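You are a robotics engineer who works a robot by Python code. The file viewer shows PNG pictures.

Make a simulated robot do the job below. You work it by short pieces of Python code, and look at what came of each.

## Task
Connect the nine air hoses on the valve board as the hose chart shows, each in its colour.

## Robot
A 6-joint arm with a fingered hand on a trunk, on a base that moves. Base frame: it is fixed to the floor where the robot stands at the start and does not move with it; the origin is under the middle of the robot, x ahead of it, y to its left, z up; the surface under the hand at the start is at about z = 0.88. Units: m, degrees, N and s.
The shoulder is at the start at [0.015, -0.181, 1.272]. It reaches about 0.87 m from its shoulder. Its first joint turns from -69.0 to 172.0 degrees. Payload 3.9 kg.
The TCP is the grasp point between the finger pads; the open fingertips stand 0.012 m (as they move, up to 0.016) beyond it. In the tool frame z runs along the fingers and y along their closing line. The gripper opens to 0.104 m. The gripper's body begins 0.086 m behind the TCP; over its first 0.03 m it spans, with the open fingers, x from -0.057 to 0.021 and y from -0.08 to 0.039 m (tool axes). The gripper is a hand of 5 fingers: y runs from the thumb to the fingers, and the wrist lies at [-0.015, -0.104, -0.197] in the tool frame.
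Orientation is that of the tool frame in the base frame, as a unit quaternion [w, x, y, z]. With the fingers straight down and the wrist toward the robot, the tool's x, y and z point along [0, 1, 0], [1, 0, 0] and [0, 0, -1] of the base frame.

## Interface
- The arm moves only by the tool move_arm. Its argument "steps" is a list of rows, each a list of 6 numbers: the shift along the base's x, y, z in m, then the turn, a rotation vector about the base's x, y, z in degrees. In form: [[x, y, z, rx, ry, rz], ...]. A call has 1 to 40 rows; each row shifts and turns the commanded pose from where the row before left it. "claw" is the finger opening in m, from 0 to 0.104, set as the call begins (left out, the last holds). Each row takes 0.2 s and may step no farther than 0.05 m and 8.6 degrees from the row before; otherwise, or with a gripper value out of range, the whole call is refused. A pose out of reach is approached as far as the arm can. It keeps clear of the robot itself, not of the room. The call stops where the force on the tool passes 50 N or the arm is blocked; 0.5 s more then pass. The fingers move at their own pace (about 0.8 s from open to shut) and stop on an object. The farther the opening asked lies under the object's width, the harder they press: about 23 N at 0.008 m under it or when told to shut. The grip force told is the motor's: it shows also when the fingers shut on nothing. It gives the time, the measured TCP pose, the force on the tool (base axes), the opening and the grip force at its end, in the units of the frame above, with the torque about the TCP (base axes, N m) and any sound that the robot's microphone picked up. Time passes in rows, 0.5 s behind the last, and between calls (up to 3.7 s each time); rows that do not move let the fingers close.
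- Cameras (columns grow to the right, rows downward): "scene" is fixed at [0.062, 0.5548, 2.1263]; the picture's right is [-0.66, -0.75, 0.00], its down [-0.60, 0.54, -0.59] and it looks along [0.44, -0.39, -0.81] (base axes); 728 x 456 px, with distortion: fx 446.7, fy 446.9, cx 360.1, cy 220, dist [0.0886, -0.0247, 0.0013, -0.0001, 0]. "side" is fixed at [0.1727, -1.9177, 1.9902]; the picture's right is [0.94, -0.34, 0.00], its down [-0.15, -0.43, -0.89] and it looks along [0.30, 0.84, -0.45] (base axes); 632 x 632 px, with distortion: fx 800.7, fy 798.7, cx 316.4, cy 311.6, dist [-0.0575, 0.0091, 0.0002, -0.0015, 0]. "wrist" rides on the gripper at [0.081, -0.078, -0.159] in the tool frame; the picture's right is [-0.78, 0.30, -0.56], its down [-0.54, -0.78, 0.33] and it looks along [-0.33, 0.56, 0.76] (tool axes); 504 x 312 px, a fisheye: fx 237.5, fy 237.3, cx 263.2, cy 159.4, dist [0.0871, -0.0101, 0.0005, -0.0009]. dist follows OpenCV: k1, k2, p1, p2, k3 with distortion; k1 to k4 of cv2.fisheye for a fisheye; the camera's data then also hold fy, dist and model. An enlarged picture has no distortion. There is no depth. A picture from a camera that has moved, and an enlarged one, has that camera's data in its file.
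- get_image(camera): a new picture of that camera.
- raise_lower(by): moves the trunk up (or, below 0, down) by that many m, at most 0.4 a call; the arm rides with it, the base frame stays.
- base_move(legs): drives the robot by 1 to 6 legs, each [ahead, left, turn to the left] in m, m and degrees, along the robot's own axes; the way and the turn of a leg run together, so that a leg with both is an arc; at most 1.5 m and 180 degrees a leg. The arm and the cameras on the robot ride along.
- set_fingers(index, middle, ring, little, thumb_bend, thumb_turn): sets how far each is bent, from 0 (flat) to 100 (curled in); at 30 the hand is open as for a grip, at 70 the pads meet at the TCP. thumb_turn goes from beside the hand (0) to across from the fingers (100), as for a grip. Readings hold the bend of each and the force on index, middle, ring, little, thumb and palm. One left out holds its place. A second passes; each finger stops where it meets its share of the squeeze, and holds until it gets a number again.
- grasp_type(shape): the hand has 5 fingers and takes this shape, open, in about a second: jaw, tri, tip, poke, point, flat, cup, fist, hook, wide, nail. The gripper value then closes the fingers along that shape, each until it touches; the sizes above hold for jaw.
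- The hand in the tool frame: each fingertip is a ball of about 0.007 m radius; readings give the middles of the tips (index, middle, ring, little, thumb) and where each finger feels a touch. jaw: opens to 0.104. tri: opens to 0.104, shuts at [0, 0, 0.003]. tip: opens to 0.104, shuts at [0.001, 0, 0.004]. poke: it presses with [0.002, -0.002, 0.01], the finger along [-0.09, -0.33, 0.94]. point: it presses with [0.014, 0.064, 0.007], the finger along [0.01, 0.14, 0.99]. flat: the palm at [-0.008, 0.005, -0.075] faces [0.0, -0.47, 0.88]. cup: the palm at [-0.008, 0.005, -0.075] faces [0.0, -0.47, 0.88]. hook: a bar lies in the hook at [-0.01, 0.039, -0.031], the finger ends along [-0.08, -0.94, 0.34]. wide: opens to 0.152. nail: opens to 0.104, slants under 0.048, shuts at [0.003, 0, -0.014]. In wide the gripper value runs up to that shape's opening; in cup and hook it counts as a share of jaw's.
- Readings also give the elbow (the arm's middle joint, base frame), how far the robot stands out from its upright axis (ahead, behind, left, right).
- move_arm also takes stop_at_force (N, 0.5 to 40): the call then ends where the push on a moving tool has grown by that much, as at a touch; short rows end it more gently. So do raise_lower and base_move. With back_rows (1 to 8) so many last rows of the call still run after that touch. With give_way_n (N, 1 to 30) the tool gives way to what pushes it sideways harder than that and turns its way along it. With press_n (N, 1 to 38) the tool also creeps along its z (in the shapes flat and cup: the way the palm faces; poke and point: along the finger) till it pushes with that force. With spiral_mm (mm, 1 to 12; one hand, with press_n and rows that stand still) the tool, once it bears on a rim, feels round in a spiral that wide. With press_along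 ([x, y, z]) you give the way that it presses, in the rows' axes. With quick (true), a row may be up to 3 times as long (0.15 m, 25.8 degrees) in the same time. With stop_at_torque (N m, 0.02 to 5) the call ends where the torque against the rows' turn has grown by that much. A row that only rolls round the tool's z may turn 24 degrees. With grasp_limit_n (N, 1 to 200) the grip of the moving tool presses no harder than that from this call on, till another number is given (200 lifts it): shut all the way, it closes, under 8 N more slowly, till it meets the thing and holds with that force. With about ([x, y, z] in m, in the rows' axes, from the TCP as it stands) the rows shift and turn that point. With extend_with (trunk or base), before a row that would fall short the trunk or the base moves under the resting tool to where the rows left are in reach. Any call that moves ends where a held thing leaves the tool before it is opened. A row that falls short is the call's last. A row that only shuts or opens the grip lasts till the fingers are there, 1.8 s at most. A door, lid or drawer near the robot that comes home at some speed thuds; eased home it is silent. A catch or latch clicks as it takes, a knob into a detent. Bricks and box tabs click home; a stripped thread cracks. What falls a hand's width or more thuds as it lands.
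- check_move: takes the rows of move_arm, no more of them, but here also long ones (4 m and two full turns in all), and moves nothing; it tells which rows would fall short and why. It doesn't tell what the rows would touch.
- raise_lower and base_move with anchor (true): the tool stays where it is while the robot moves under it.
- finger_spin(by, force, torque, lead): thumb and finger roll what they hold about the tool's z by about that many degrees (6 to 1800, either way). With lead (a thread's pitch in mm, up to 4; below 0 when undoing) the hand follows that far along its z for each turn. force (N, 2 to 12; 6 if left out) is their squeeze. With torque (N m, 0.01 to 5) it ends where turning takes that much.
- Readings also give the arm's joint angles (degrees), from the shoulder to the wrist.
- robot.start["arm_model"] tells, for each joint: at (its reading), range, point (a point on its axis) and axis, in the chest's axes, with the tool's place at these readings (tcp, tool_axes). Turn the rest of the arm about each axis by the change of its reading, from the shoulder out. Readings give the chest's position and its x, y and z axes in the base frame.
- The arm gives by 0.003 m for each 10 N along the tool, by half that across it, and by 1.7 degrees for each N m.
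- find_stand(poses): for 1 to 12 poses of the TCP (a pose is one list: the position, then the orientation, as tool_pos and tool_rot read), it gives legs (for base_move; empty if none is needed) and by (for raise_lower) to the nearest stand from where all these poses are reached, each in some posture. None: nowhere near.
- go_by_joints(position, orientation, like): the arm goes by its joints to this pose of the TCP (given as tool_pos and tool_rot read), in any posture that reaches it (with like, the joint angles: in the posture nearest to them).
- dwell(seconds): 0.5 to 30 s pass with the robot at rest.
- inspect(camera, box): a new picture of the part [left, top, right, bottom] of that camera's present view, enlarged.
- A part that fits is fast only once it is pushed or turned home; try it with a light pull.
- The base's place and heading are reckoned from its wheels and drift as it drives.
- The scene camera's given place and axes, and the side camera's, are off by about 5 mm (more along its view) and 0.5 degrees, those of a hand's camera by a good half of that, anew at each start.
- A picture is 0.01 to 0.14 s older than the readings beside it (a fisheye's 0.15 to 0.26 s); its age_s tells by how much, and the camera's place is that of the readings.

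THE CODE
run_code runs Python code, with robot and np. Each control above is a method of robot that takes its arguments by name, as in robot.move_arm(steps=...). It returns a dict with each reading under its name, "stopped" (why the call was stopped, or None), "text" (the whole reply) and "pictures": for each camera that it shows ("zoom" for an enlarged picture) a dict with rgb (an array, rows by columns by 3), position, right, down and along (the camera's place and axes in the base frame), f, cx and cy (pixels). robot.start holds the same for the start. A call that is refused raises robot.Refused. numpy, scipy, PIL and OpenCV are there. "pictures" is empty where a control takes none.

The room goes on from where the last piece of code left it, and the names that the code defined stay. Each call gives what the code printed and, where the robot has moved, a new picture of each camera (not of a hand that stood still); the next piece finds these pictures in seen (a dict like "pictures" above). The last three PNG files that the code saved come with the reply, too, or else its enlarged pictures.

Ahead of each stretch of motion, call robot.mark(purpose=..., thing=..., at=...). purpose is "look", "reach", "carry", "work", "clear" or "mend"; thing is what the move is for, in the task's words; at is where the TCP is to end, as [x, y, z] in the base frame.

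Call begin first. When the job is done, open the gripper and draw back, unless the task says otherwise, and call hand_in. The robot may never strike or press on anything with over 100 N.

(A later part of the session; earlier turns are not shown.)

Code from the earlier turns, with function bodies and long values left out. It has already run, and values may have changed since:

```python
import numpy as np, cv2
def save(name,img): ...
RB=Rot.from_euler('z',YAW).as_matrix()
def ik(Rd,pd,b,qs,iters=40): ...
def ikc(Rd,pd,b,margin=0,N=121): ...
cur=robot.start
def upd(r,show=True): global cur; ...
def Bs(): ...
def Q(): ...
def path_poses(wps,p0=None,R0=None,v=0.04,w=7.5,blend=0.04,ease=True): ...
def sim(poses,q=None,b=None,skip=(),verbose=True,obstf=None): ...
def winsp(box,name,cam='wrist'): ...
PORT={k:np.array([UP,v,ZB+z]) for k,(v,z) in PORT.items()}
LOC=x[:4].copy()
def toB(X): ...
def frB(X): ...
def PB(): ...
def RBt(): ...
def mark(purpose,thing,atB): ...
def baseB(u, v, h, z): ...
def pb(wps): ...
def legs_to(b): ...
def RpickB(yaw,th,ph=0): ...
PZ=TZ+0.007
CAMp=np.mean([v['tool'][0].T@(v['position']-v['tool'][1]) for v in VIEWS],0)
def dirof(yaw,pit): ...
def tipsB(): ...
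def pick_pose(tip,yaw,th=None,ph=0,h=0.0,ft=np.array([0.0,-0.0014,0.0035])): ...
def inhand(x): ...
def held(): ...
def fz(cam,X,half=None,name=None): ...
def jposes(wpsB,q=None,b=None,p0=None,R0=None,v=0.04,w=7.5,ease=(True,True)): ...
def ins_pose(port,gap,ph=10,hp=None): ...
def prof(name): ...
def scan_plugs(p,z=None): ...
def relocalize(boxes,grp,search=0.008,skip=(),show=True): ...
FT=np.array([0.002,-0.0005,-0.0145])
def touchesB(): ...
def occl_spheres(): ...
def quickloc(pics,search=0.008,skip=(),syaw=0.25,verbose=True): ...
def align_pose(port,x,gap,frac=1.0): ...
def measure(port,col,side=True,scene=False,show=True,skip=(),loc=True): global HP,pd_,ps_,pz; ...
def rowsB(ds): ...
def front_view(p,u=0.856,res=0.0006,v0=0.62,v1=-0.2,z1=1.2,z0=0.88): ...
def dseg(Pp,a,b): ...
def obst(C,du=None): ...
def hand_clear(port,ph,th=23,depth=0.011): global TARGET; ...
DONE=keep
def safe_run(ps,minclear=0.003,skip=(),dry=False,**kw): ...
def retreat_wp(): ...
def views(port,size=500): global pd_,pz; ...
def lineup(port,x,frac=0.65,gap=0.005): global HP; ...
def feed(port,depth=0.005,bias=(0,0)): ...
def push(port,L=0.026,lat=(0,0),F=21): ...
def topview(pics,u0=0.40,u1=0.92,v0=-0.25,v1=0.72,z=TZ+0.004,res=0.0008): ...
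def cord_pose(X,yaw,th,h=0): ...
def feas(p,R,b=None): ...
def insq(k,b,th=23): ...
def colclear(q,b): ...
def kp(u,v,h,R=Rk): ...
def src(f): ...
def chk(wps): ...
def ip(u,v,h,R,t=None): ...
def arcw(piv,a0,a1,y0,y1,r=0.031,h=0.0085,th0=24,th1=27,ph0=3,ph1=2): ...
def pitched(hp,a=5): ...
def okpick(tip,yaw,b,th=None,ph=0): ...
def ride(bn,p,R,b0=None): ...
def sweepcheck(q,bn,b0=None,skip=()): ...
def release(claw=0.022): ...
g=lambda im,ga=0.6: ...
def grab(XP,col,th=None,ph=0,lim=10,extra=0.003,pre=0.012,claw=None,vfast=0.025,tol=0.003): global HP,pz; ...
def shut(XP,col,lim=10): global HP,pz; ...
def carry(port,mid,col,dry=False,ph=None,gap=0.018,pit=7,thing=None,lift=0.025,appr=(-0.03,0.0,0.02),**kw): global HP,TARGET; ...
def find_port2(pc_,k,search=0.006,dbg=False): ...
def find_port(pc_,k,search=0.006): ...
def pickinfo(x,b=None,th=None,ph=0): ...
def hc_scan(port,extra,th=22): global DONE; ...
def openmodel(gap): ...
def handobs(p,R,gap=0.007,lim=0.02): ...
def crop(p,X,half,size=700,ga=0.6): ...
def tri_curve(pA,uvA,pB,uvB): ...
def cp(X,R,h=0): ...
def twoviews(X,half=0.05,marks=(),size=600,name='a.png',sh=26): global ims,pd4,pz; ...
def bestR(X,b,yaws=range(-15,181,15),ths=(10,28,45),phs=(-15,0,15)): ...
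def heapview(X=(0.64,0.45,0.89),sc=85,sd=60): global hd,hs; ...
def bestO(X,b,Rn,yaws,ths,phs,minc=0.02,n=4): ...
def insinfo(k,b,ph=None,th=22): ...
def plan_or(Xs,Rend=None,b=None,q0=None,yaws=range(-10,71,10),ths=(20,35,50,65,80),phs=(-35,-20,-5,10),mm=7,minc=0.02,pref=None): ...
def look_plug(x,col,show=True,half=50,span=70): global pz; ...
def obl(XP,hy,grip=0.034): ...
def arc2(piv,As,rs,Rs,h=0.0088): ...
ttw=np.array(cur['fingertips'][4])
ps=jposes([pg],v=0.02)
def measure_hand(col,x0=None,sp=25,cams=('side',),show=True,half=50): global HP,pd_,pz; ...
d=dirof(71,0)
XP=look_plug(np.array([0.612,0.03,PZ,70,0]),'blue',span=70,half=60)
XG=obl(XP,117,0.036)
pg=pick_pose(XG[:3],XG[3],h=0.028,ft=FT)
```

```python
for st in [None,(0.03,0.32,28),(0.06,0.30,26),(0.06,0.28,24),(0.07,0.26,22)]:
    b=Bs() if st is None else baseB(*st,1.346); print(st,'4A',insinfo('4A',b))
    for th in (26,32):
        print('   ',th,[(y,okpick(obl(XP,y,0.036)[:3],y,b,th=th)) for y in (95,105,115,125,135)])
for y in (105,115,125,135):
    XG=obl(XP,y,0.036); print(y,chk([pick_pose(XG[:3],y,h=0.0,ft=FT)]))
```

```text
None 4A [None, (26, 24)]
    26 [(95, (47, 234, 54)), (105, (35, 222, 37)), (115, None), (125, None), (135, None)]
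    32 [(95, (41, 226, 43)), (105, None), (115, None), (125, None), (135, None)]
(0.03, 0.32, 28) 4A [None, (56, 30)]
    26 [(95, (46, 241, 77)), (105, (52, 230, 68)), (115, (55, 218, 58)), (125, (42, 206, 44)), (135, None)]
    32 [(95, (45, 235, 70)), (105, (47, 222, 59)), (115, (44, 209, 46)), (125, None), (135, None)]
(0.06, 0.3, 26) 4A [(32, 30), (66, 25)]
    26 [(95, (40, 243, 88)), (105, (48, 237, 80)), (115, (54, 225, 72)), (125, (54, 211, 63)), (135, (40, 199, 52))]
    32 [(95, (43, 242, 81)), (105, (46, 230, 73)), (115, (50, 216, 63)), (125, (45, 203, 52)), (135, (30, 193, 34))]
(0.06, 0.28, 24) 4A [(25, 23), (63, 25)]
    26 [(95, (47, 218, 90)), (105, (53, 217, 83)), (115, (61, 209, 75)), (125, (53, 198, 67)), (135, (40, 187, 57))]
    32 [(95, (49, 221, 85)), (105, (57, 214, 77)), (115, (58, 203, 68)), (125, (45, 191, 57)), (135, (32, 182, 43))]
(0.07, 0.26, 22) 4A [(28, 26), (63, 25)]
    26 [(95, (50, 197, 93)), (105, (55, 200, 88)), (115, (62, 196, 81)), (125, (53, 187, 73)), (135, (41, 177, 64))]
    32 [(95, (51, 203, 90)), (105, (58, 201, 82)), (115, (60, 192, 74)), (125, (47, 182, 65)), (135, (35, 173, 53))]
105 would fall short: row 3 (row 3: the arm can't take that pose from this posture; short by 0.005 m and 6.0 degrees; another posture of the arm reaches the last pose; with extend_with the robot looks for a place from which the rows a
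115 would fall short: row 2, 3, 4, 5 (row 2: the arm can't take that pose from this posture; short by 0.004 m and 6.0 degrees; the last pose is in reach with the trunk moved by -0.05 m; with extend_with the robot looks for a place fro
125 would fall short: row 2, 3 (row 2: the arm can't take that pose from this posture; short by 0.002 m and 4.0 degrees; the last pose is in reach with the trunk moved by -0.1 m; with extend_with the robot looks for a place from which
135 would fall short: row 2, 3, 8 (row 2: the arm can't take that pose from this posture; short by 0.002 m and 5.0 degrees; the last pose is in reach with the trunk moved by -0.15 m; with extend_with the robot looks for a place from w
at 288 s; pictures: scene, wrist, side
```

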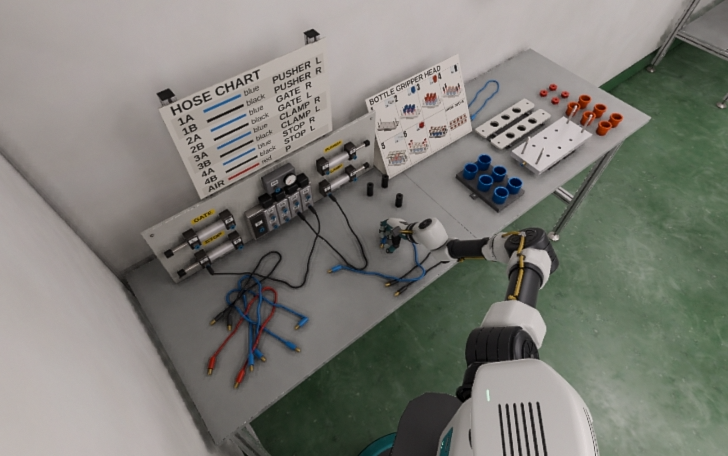

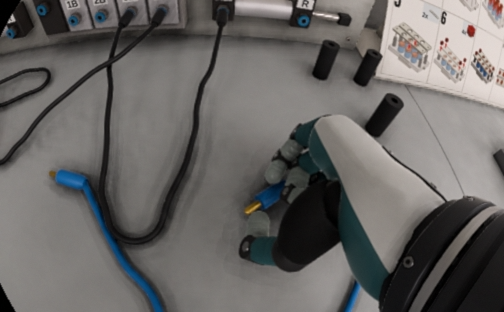

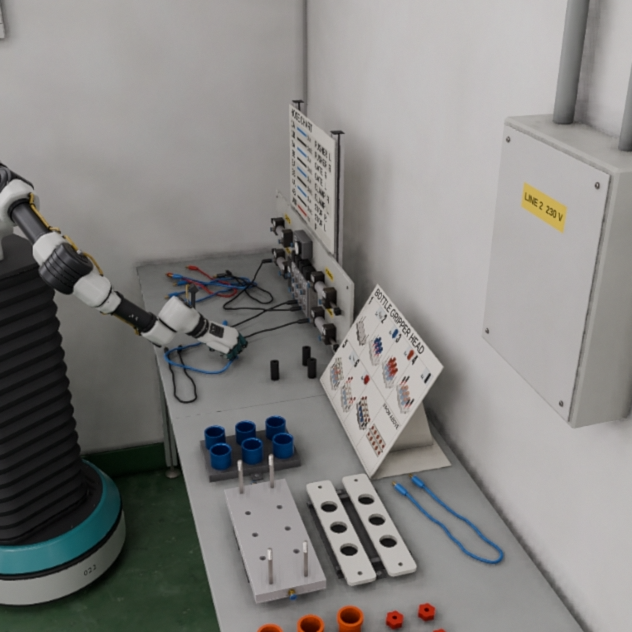

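```python
A2x=np.array([0.615,0.235,PZ])
for st in [(0.11,0.36,36),(0.125,0.36,33),(0.125,0.37,30),(0.13,0.38,28),(0.13,0.35,33),(0.135,0.38,32)]:
    b=baseB(*st,1.346); print(st,{k:insinfo(k,b) for k in ('4A','STOP R','2B','GATE L')})
    print('    A1',[(y,okpick(obl(XP,y,0.036)[:3],y,b)) for y in (105,115,125,135)],'A2',[(y,okpick(A2x,y,b)) for y in (60,85,110)])
print(cur['stands out'])
```

```text
(0.11, 0.36, 36) {'4A': [(74, 28), (95, 28)], 'STOP R': [(38, 31), (63, 21)], '2B': [(47, 30), (70, 20)], 'GATE L': [(22, 20), (54, 12)]}
    A1 [(105, (5, 294, 60)), (115, None), (125, (4, 268, 52)), (135, (21, 252, 46))] A2 [(60, (28, 111, 114)), (85, (21, 200, 105)), (110, (23, 233, 104))]
(0.125, 0.36, 33) {'4A': [(76, 25), (96, 24)], 'STOP R': [(41, 28), (64, 21)], '2B': [(49, 30), (71, 20)], 'GATE L': [(26, 19), (55, 12)]}
    A1 [(105, (6, 297, 63)), (115, None), (125, (6, 271, 57)), (135, (22, 254, 52))] A2 [(60, (29, 90, 115)), (85, (25, 166, 109)), (110, (28, 218, 107))]
(0.125, 0.37, 30) {'4A': [(73, 26), (93, 22)], 'STOP R': [(37, 25), (62, 22)], '2B': [(46, 32), (68, 23)], 'GATE L': [(21, 17), (53, 12)]}
    A1 [(105, None), (115, (2, 275, 62)), (125, (19, 259, 57)), (135, (34, 242, 50))] A2 [(60, (29, 90, 115)), (85, (29, 158, 110)), (110, (35, 220, 106))]
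(0.13, 0.38, 28) {'4A': [(72, 26), (92, 21)], 'STOP R': [(38, 24), (63, 21)], '2B': [(46, 33), (69, 23)], 'GATE L': [(24, 15), (54, 10)]}
    A1 [(105, None), (115, (9, 269, 61)), (125, (25, 252, 56)), (135, (40, 235, 48))] A2 [(60, (29, 90, 115)), (85, (31, 157, 110)), (110, (37, 215, 106))]
(0.13, 0.35, 33) {'4A': [(78, 24), (98, 22)], 'STOP R': [(41, 26), (64, 21)], '2B': [(50, 29), (71, 20)], 'GATE L': [(24, 18), (54, 12)]}
    A1 [(105, None), (115, None), (125, (1, 277, 60)), (135, (18, 261, 56))] A2 [(60, (28, 78, 116)), (85, (26, 152, 111)), (110, (29, 207, 108))]
(0.135, 0.38, 32) {'4A': [(78, 26), (98, 27)], 'STOP R': [(48, 28), (69, 20)], '2B': [(54, 29), (74, 20)], 'GATE L': [(38, 19), (61, 11)]}
    A1 [(105, (1, 294, 61)), (115, None), (125, (8, 267, 54)), (135, (25, 251, 48))] A2 [(60, (27, 100, 115)), (85, (21, 185, 108)), (110, (24, 223, 107))]
[0.36, 0.296, 0.284, 0.703]
at 288 s; pictures: none, as the robot has not moved
```

```python
bn=baseB(0.07,0.30,26,1.346); Xp=XP[:3]-0.036*dirof(XP[3],0)
mid=cp(Xp,RpickB(72,12,6),0.04); hov=cp(Xp,RpickB(100,14,4),0.045)
ps=jposes([mid,hov],v=0.03); q=Q(); out=[]
for p,R in ps: q,_=ik(R,p,Bs(),q); out.append(q.round(0))
print(np.array(out))
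for s in np.linspace(0,1,5): print(feas(*hov,list(np.array(Bs())*(1-s)+np.array(bn)*s)).round(0))
```

```text
[[-42.  71.   0.  75.  -2.  -3. 131.]
 [-48.  77.   0.  74.  -5.  -1. 140.]
 [-55.  85.   0.  72.  -9.   0. 150.]
 [-62.  94.   0.  70. -11.   2. 157.]
 [-60.  93.   0.  70.  -4.   0. 148.]
 [-58.  93.   0.  70.   3.  -2. 139.]
 [-57.  93.   0.  69.   5.  -2. 134.]
 [-57.  93.   0.  67.   4.  -2. 134.]
 [-57.  94.   0.  64.  -2.  -0. 139.]
 [-58.  94.   0.  61.  -6.   2. 143.]
 [-58.  94.   0.  59.  -7.   3. 143.]
 [-59.  94.   0.  58.  -7.   5. 142.]
 [-60.  94.   0.  58.  -4.   6. 138.]
 [-62.  94.   0.  58.   2.   8. 132.]
 [-63.  94.   0.  60.   9.   9. 125.]
 [-65.  95.   0.  61.  18.  11. 116.]
 [-66.  96.   0.  64.  27.  13. 106.]
 [-66.  97.   0.  66.  36.  16.  96.]
 [-66.  98.   0.  68.  44.  20.  87.]
 [-66.  99.   0.  69.  48.  22.  83.]]
[-25.  79.   0.  72. 107. -29.  -5.]
[-35.  85.   0.  80. 110. -19.   0.]
[-48.  98.   0.  84. 140.  -9. -17.]
Traceback (most recent call last):
  File "code189", line 6, in <module>
    for s in np.linspace(0,1,5): print(feas(*hov,list(np.array(Bs())*(1-s)+np.array(bn)*s)).round(0))
                                       ^^^^^^^^^^^^^^^^^^^^^^^^^^^^^^^^^^^^^^^^^^^^^^^^^^^^^^^^^^
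AttributeError: 'NoneType' object has no attribute 'round'
at 288 s; pictures: none, as the robot has not moved
```

```python
XG=obl(XP,118,0.036)
for st in [(0.07,0.30,26),(0.07,0.27,22),(0.08,0.25,20)]:
    b=baseB(*st,1.346); print(st,insinfo('4A',b),'A2',[(y,okpick(A2x,y,b)) for y in (60,85,110)])
    for h in (0,0.03,0.06):
        p,R=pick_pose(XG[:3],118,h=h,ft=FT); print('  ',h,[q.round(0).tolist() for q in ikc(RB@R,frB(p),b)])
    p,R=pick_pose(XG[:3],118,h=0.05,ft=FT); print('   ride',ride(b,p,R)[0].round(3))
```

```text
(0.07, 0.3, 26) [(40, 37), (70, 23)] A2 [(60, (34, 14, 105)), (85, (39, 76, 105)), (110, (48, 115, 96))]
   0 [[-8.0, 62.0, 0.0, 69.0, 114.0, -51.0, -36.0], [-3.0, 54.0, 0.0, 44.0, -62.0, 61.0, 120.0]]
   0.03 [[-14.0, 69.0, 0.0, 74.0, 121.0, -47.0, -34.0], [-9.0, 59.0, 0.0, 51.0, -57.0, 58.0, 124.0]]
   0.06 [[-21.0, 78.0, 0.0, 78.0, 132.0, -43.0, -36.0], [-15.0, 65.0, 0.0, 58.0, -50.0, 55.0, 126.0]]
   ride [0.554 0.111 0.925]
(0.07, 0.27, 22) [(29, 27), (63, 25)] A2 [(60, (23, -46, 102)), (85, (37, 27, 102)), (110, (46, 68, 94))]
   0 [[-0.0, 54.0, 0.0, 74.0, 97.0, -55.0, -26.0], [4.0, 49.0, 0.0, 48.0, -74.0, 61.0, 126.0]]
   0.03 [[-4.0, 59.0, 0.0, 80.0, 101.0, -53.0, -22.0], [1.0, 53.0, 0.0, 54.0, -71.0, 60.0, 131.0]]
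   0.06 [[-7.0, 65.0, 0.0, 85.0, 105.0, -50.0, -19.0], [-3.0, 58.0, 0.0, 60.0, -68.0, 59.0, 135.0]]
   ride [0.563 0.181 0.925]
(0.08, 0.25, 20) [(30, 28), (63, 24)] A2 [(60, (17, -83, 101)), (85, (30, -6, 102)), (110, (40, 42, 94))]
   0 [[0.0, 51.0, 0.0, 79.0, 91.0, -56.0, -22.0], [4.0, 47.0, 0.0, 53.0, -78.0, 60.0, 130.0]]
   0.03 [[-2.0, 55.0, 0.0, 85.0, 93.0, -54.0, -17.0], [2.0, 51.0, 0.0, 59.0, -77.0, 59.0, 135.0]]
   0.06 [[-5.0, 61.0, 0.0, 89.0, 97.0, -52.0, -13.0], [-1.0, 55.0, 0.0, 64.0, -74.0, 59.0, 140.0]]
   ride [0.553 0.219 0.925]
at 288 s; pictures: none, as the robot has not moved
```

```python
piv=XP[:3]-0.047*dirof(XP[3],0); As=np.linspace(158,80,7); Rs=[RpickB(38,20,-6)]*7
w=[ip(*(piv+0.0285*dirof(a,0))[:2],0.0088,R_,ttw) for a,R_ in zip(As,Rs)]
hv=(w[0][0]+[0,0,0.022],w[0][1])
a=jposes([(PB()+[0,0,0.006],RpickB(55,26,0)),hv],v=0.025)
mark('mend','blue hose plug: swing it into line with its cord',w[-1][0])
ok=safe_run(a,skip=('table',),claw=0.083)
XP=look_plug(XP,'blue',half=60); ttw=np.array(cur['fingertips'][4]); print(ttw,tipsB()[[0,4]].round(4))
```

```text
sim 6 rows ok True margin 22 maxstep 10 q [-37.  71.   0.  84.   9. -42. 134.] {}
    (0.61,-0.00,0.90) (0.62,-0.05,0.92)
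t 290.2 p [0.6116, -0.1066, 0.9215] F [0.2, -0.3, 0.2] T [0.02, 0.04, -0.02] gap 0.084 grip 0.0 q [-41.7, 74.5, 0.0, 87.1, 9.3, -43.3, 138.4] | stop: None ["joints allow a turn about the tool's z of: [110.0, -10.0]"]
plug [  0.5942   0.0164   0.889  123.656    0.1321] [56] moved [-2.   1.6 -0. ] 0.5 True
[-0.0002 -0.0495  0.0036] [[ 0.6564 -0.0897  0.9253]
 [ 0.5959 -0.0136  0.9155]]
at 290 s; pictures: scene, wrist, side, o1.png
```

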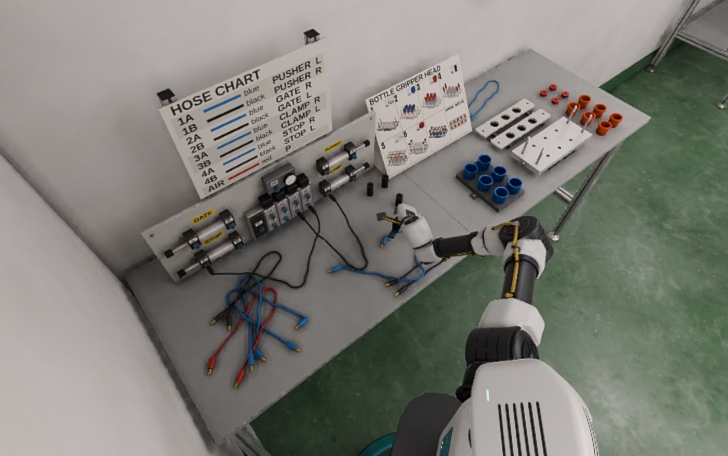

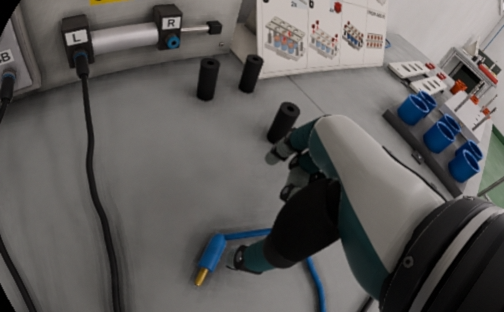

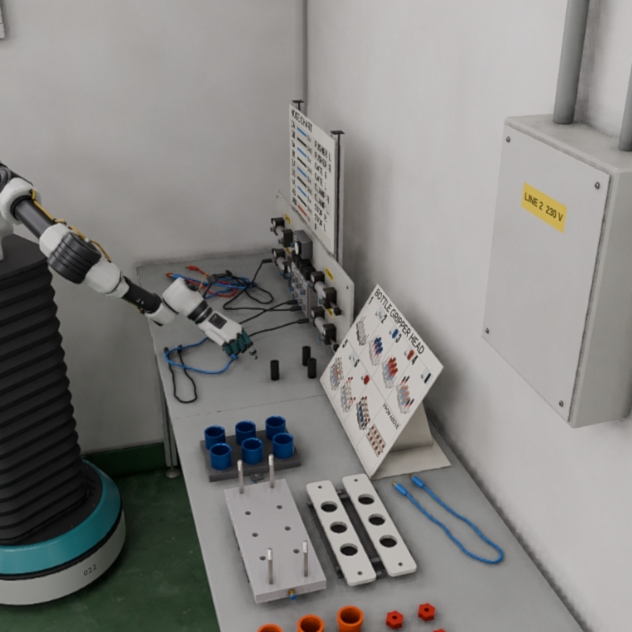

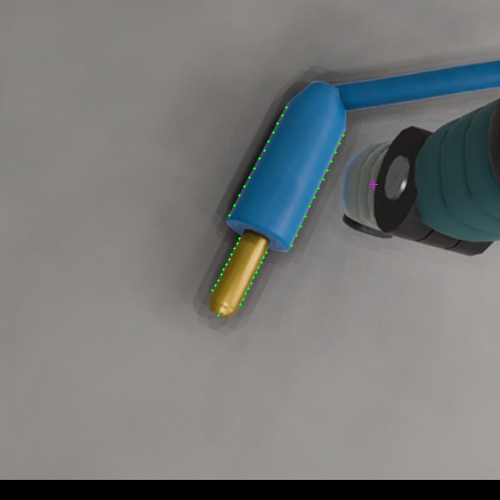

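```python
piv=XP[:3]-0.047*dirof(XP[3],0); As=np.linspace(158,70,8); Rs=[RpickB(38,20,-6)]*8
w=[ip(*(piv+0.030*dirof(a,0))[:2],0.0088,R_,ttw) for a,R_ in zip(As,Rs)]
ps=path_poses(pb([w[0]]),v=0.009,ease=False)+[(frB(p),RB@R) for p,R in w[1:]]
ok=safe_run(ps,skip=('table',),stop_at_force=4); print(tipsB()[[0,4]].round(4),touchesB())
XP=look_plug(np.r_[piv+0.047*dirof(45,0),45,0],'blue',half=60)
```

```text
sim 10 rows ok True margin 31 maxstep 4 q [-12.  54.   0.  74.   7. -46. 108.] {}
    (0.62,-0.05,0.92) (0.62,-0.04,0.90) (0.64,-0.03,0.90) (0.66,-0.03,0.90)
t 293.5 p [0.6469, -0.0913, 0.8981] F [0.5, 1.3, 2.7] T [0.09, 0.08, 0.0] gap 0.0845 grip 0.0 q [-14.0, 54.1, 0.0, 76.2, 6.8, -47.8, 108.5] | stop: None ['touch: [-, -, -, -, [-0.0051, -0.0541, 0.0102]]', "joints allow a turn about the tool's z of: [80.0, -40.0]"]
[[ 0.6903 -0.0716  0.9019]
 [ 0.6311  0.0045  0.8933]] [None, None, None, None, array([0.6257, 0.006 , 0.8837])]
plug [ 0.6605  0.0125  0.889  36.0726  0.0307] [44] moved [7. 2. 0.] -8.9 True
at 294 s; pictures: scene, wrist, side, o1.png
```

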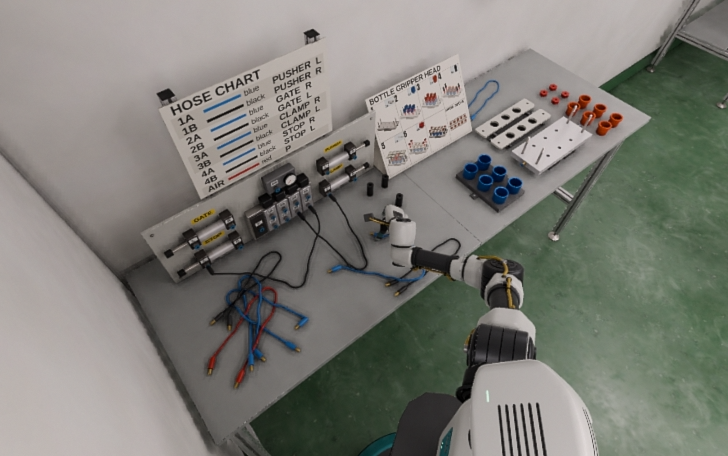

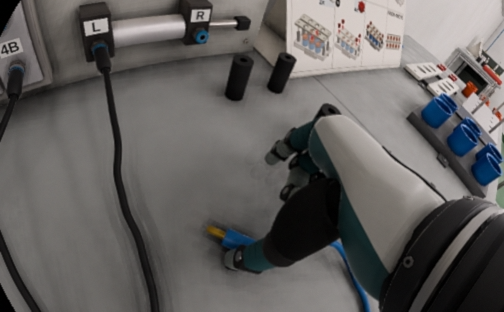

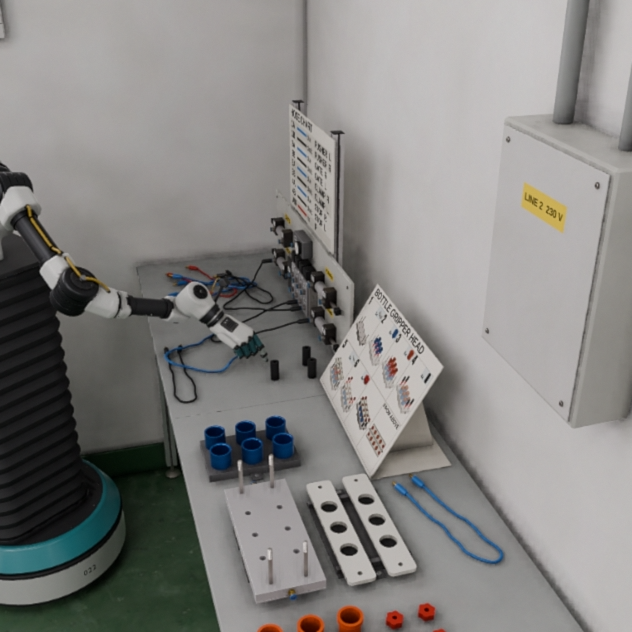

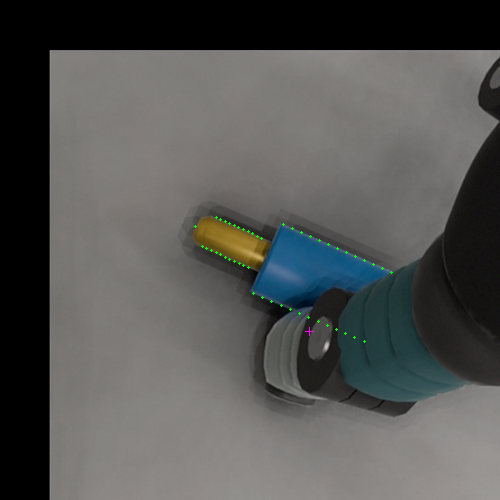

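```python
def to_pinch(XP,col,hy=None,lift=0.02,h=0.026):
    hy=XP[3] if hy is None else hy; XG=obl(XP,hy,0.036)
    pg=pick_pose(XG[:3],hy,h=h,ft=FT); mark('reach','%s hose plug'%col,pick_pose(XG[:3],hy,ft=FT)[0])
    upd(robot.move_arm(steps=rowsB([[0,0,lift*0.4],[0,0,lift*0.6]])),False)
    ps=jposes([pg],v=0.02); ok=safe_run(ps,skip=('table',),claw=0.024)
    return look_plug(XP,col)
XP=to_pinch(XP,'blue')
```

```text
sim 4 rows ok True margin 42 maxstep 5 q [-24.  59.   0.  83.   9. -42. 126.] {}
    (0.66,-0.03,0.91) (0.64,-0.01,0.90)
t 296.4 p [0.6252, -0.0591, 0.8997] F [0.3, -0.2, -0.6] T [0.0, 0.03, -0.03] gap 0.0302 grip 0.0 q [-24.8, 58.8, 0.0, 85.1, 7.9, -44.2, 126.2] | stop: None ["joints allow a turn about the tool's z of: [110.0, -30.0]"]
plug [ 0.6603  0.0126  0.889  33.9845  0.0712] [49] moved [-0.2  0.1 -0. ] -2.1 True
at 296 s; pictures: scene, wrist, side, o1.png
```

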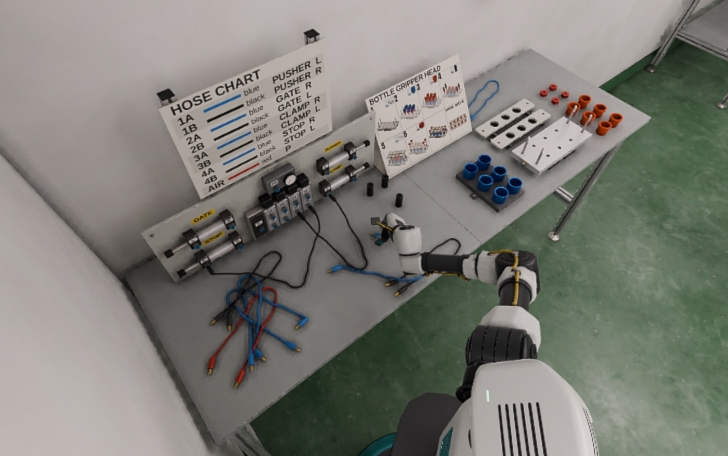

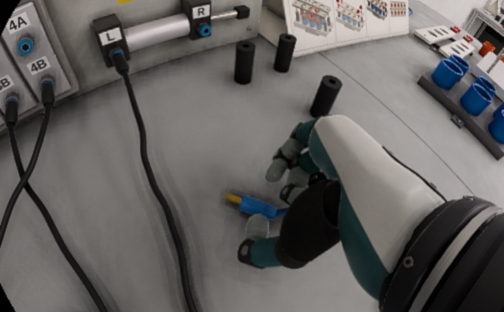

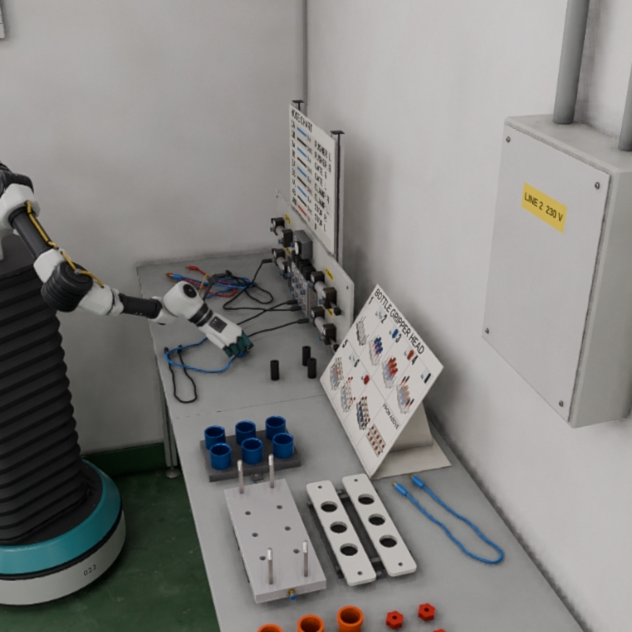

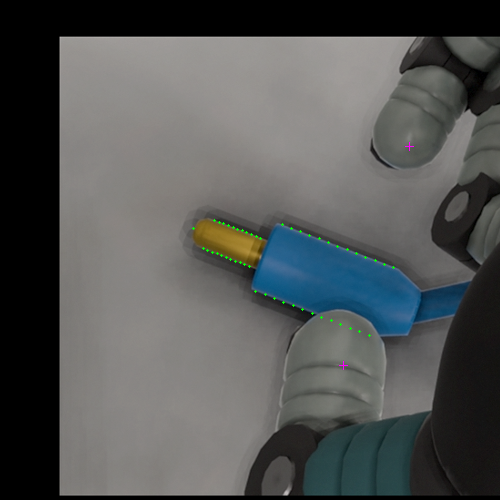

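```python
XG=obl(XP,40,0.0365); XG[:3]+=dirof(-50,0)*0.001
grab(XG,'blue',extra=0.004)
```

```text
t 298.4 p [0.626, -0.0616, 0.8759] F [0.5, -0.7, 1.3] T [-0.04, 0.02, 0.0] gap 0.0242 grip 0.0 q [-21.7, 54.5, 0.0, 79.5, 7.3, -38.2, 119.0] | stop: stopped in row 5: the force on the tool changed by as much as was asked; the commanded pose now lies on the row's line, as far along as the tool got ["joints allow a turn about the tool's z of: [100.0, -20.0]", "stopped in row 5: the force on the tool changed by as much as was asked; the commanded pose now lies on the row's line, as far along as the tool got"]
  down: err [ 1.1 -1.1  3.2] tips z [0.8923 0.8932] []
too high, not closed
at 298 s; pictures: scene, wrist, side
```

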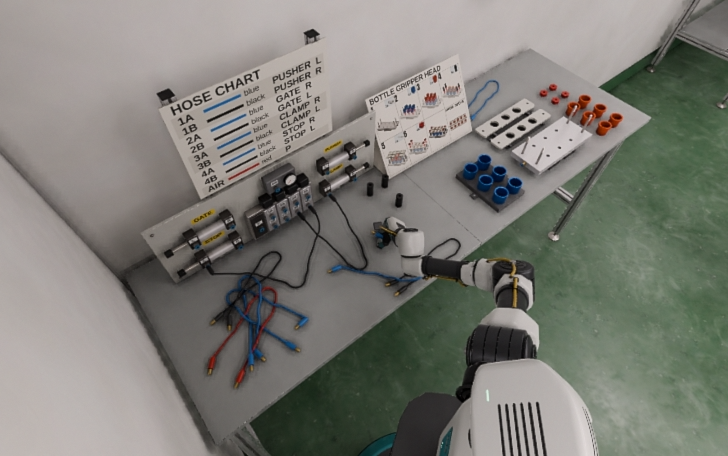

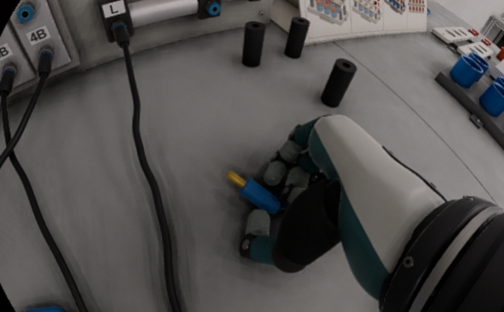

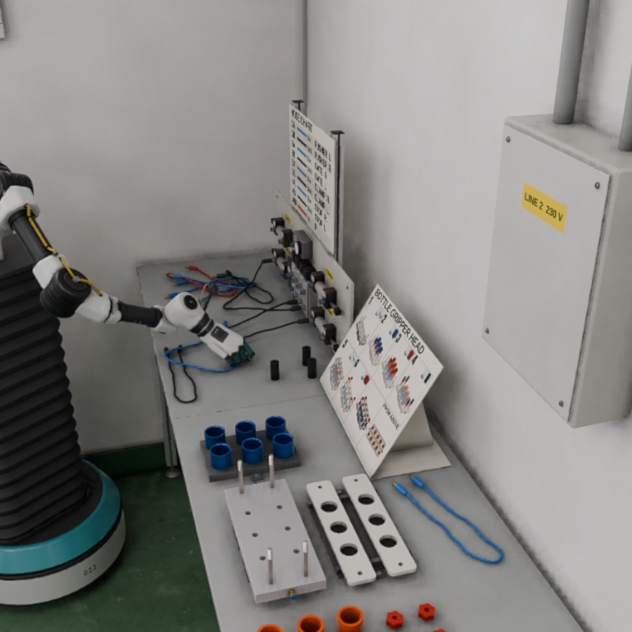

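```python
XP=look_plug(XP,'blue',span=40); hd=fz('side',XP[:3]-[0.03,0.02,0],half=25); save('b.png',g(hd['rgb'],0.7))
print(LOC,cur['chest position'])
```

```text
plug [ 0.6647  0.0046  0.889  21.6272  0.0152] [54] moved [ 4.4 -8.   0. ] -12.4 True
[0.007  0.0035 4.6813 0.0025] [-0.0272, 0.3186, 1.3458]
at 298 s; pictures: o1.png, b.png
```

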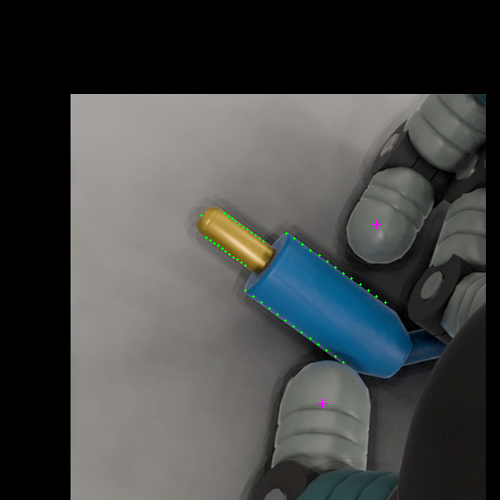

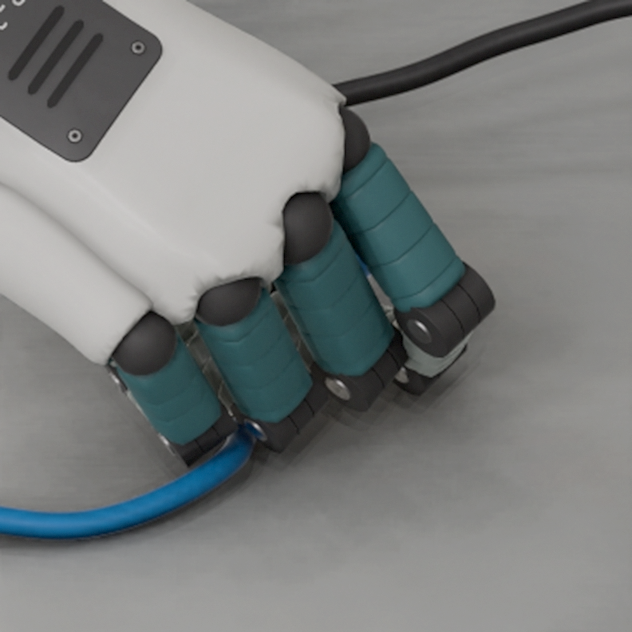

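```python
upd(robot.move_arm(steps=[[0]*6]*3,claw=0.0,grasp_limit_n=10,press_n=2.5,press_along=[0,0,-1])); print(touchesB(),cur['finger forces'])
HP=inhand(np.r_[XP[:3]+[0,0.003,0.002],30,5]); x2=measure_hand('blue')
def camfw(hp=None):
    t,d=HP if hp is None else hp; return round(float((CAMp-t)@d)*1000,1)
print(camfw())
```

```text
t 300.7 p [0.6257, -0.0623, 0.8739] F [0.5, 0.0, 3.2] T [-0.04, 0.05, 0.01] gap 0.0073 grip 9.8 q [-21.4, 54.2, 0.0, 79.2, 7.2, -38.0, 118.5] | stop: None ['mean force: [0.46, 0.41, 3.27]', 'touch: [[0.0038, 0.0052, -0.0137], -, -, -, [0.0014, -0.0081, -0.0147]]', "joints allow a turn about the tool's z of: [100.0, -20.0]"]
[array([ 0.6367, -0.0135,  0.8902]), None, None, None, array([ 0.6262, -0.0049,  0.89  ])] [9.5, 0.0, 0.0, 0.1, 11.0, 0.1]
in hand: tip [ 0.036   0.0035 -0.0073] lean 11.3 skew 7.1 grip@34.5 mm, axis beyond contacts 0.2 mm, lateral 0.7
[ 0.6598  0.0079  0.8997 32.3946 16.5064] [45, 5]
3.8
at 301 s; pictures: scene, wrist, side, o1.png
```

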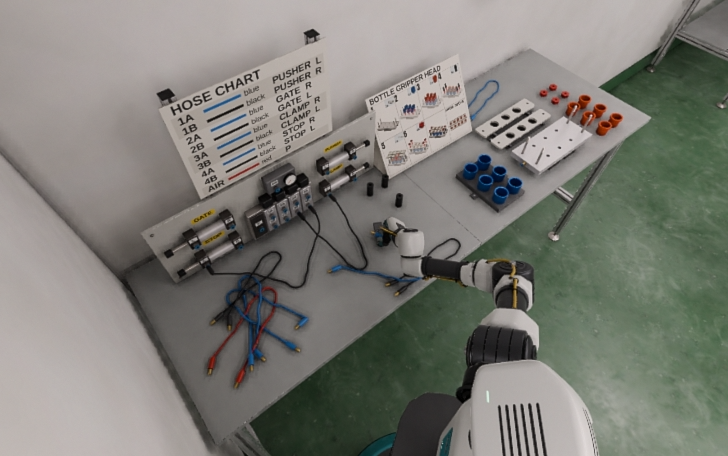

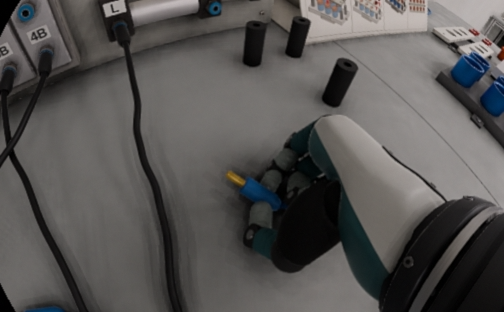

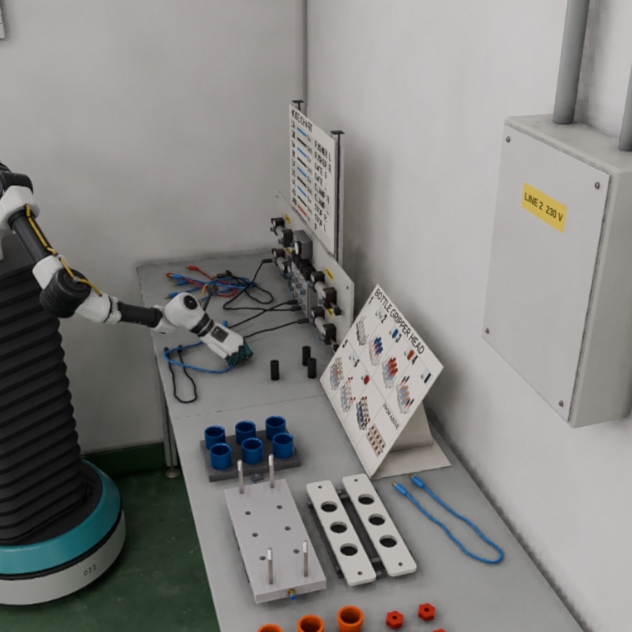

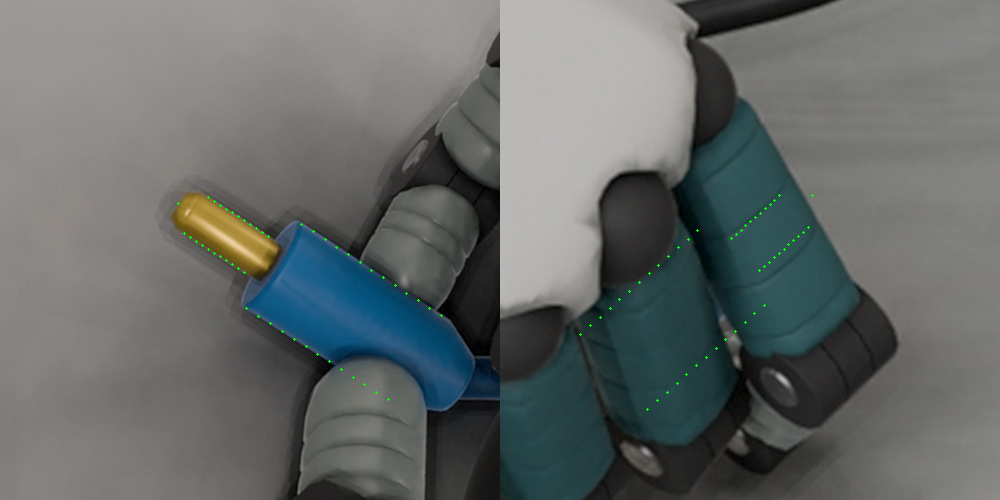

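```python
port='4A'; TARGET=port; bn=baseB(0.125,0.36,33,1.346)
pa_=ins_pose(port,0.055,22); pa_=(pa_[0]+[0,0,0.01],pa_[1]); pr=ride(bn,*pa_); print(pr[0],feas(*pa_,bn),feas(*ins_pose(port,-0.02,22),bn))
w=[(PB()+[0,0,0.03],RBt()),pr]; ps=jposes(w); mark('carry','blue hose end to port 4A',pa_[0])
ok,mj,wo,qe,dm=sim(ps,skip=('table',)); print(sweepcheck(qe,bn),legs_to(bn))
ok=safe_run(ps,skip=('table',))
if ok: x2=measure_hand('blue'); print(camfw()); heapview((0.58,0.12,0.92),sc=100,sd=70)
```

```text
[0.6022 0.1206 0.9865] [ -0.5297  57.1379   0.     102.2383  37.8448 -94.6462 131.0414] [ 22.6693  42.3822   0.      76.688   21.362  -94.4966 110.699 ]
  sim 8 rows ok True margin 20 maxstep 11 q [ -1.  57.   0. 102.  38. -95. 131.] {}
{'reg': 0.058} [[0.13750414072124398, -0.06956448685704246, -1.081308518132488]]
  sim 8 rows ok True margin 20 maxstep 11 q [ -1.  57.   0. 102.  38. -95. 131.] {}
    (0.63,0.01,0.91) (0.60,0.08,0.93) (0.60,0.12,0.99)
t 302.7 p [0.6026, 0.0705, 0.9866] F [-0.9, -0.6, 0.2] T [-0.01, 0.03, 0.01] gap 0.0072 grip 9.7 q [-0.2, 55.2, 0.0, 103.5, 36.1, -97.0, 131.0] | stop: None ['touch: [[0.0045, 0.005, -0.0139], -, -, -, [0.0021, -0.0081, -0.0159]]', "joints allow a turn about the tool's z of: [30.0, -20.0]"]
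tri [2.7 0.1 5.3] 2.4
[ 0.6341  0.1207  1.014  10.9681 58.0178]
in hand: tip [ 0.0344  0.004  -0.0034] lean 17.5 skew 8.2 grip@33.6 mm, axis beyond contacts 1.7 mm, lateral 0.7
[ 0.6352  0.1199  0.9985  2.1672 -5.9415] [41, 0]
-14.4
at 305 s; pictures: scene, wrist, side, o1.png, a.png, b.png
```

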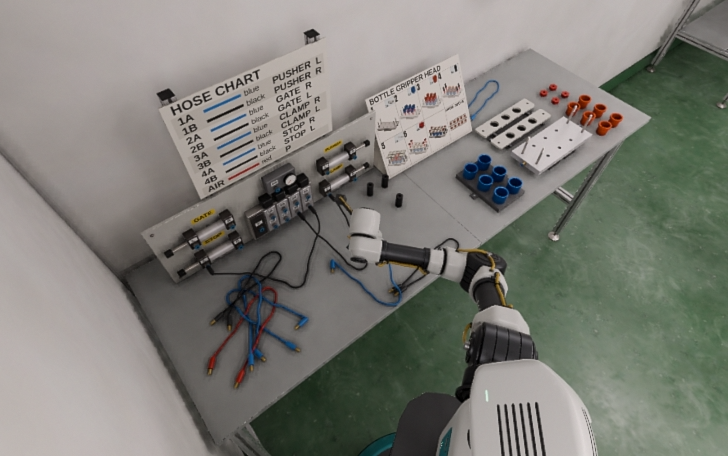

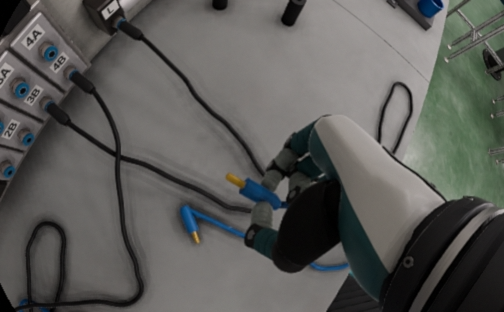

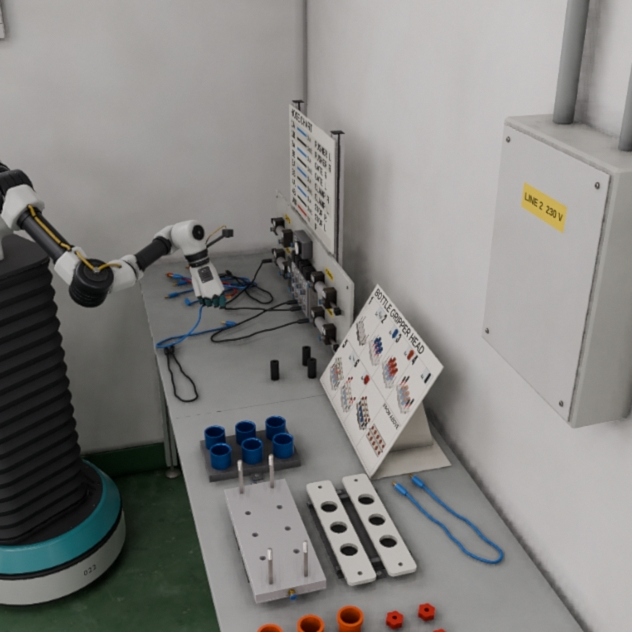

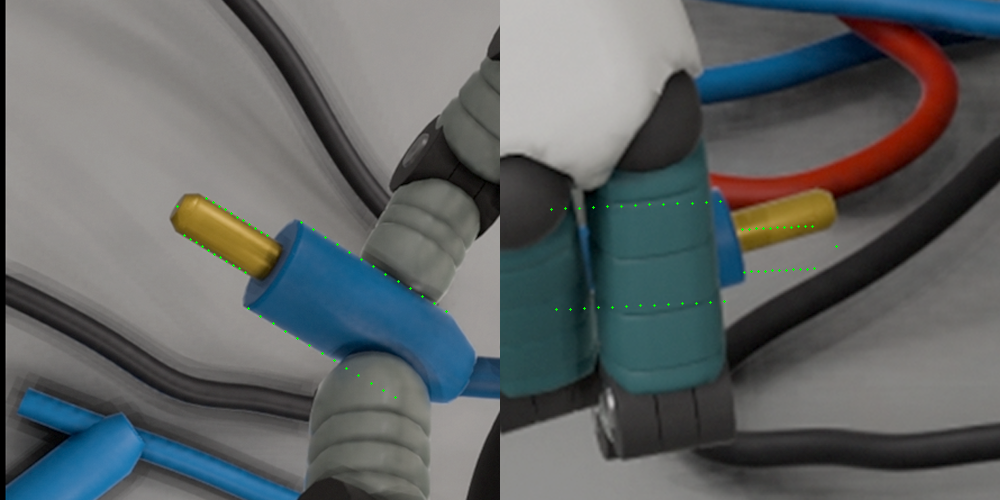

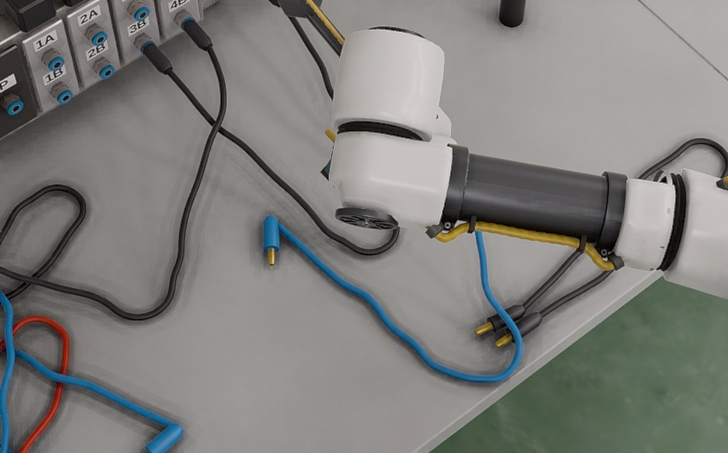

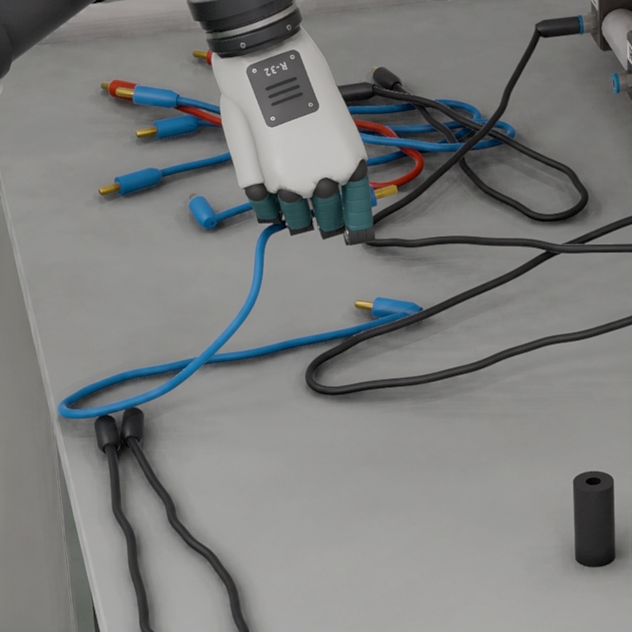

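```python
exec(src(measure_hand).replace('d=U(X-pinch())','d=U(X-RBt()@pinch()-PB())'))
x2=measure_hand('blue',sp=10); print(camfw())
```

```text
tri [2.5 0.3 8. ] 2.1
[0.6373 0.1206 1.0082 3.1467 7.0884]
in hand: tip [ 0.0278  0.004  -0.0136] lean -1.5 skew 13.0 grip@25.0 mm, axis beyond contacts 2.0 mm, lateral -0.1
[ 0.6268  0.1155  1.0061 -9.5769  9.3735] [2, 1]
37.0
at 309 s; pictures: o1.png
```

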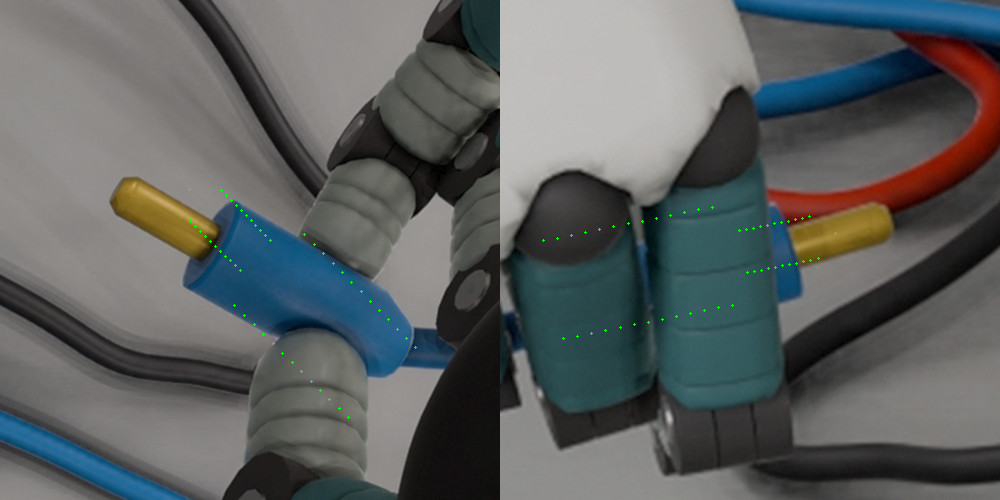

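```python
def mkHP(t,L,S): L,S=np.radians([L,S]); return (np.array(t,float),np.array([np.cos(L)*np.cos(S),np.sin(S),np.sin(L)*np.cos(S)]))
HP=mkHP([0.036,0.0035,-0.0073],11.3,7.1)
pl=winsp([0,0,200,200],'loc'); quickloc([pl],search=0.012,skip=DONE,syaw=0.6)
print(sweepcheck(Q(),bn)); bn=baseB(0.125,0.36,33,1.346)
upd(robot.base_move(legs=legs_to(bn),stop_at_force=8)); print(held(),toB([Bs()[0],Bs()[1],0]))
pl=winsp([40,40,250,312],'loc'); quickloc([pl],search=0.012,skip=DONE,syaw=0.4); print(held()-np.r_[PORT[port],0,0])
```

```text
loc shift [-0.8 -3.1 -0.9] -0.01 [('PUSHER L', np.float64(0.3)), ('PUSHER R', np.float64(0.2)), ('1A', np.float64(0.1)), ('1B', np.float64(0.1)), ('2A', np.float64(0.1)), ('2B', np.float64(0.2)), ('3A', np.float64(0.0)), ('4A', np.float64(0.1))]
{'reg': 0.058}
t 316.4 p [0.751, 0.0648, 0.9848] F [-0.1, 0.4, 0.5] T [0.01, -0.01, 0.0] gap 0.0071 grip 9.9 q [-0.2, 55.2, 0.0, 103.5, 36.0, -97.0, 131.0] | stop: None ['touch: [[0.0026, 0.0053, -0.0137], -, -, -, [0.0022, -0.0081, -0.0152]]']
[0.7835 0.1218 0.9999 0.2253 0.0312] [0.125  0.3566 0.0016]
loc shift [0.4 0.9 1.3] -0.23 [('CLAMP R', np.float64(0.2)), ('PUSHER L', np.float64(0.3)), ('P', np.float64(0.1)), ('1A', np.float64(0.2)), ('1B', np.float64(0.2)), ('2A', np.float64(0.1)), ('2B', np.float64(0.1)), ('3A', np.float64(0.2)), ('4A', np.float64(0.1))]
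[-0.0562  0.0006  0.0111 -0.0045  0.0312]
at 316 s; pictures: scene, wrist, side, 546_zoom.png, 548_zoom.png
```

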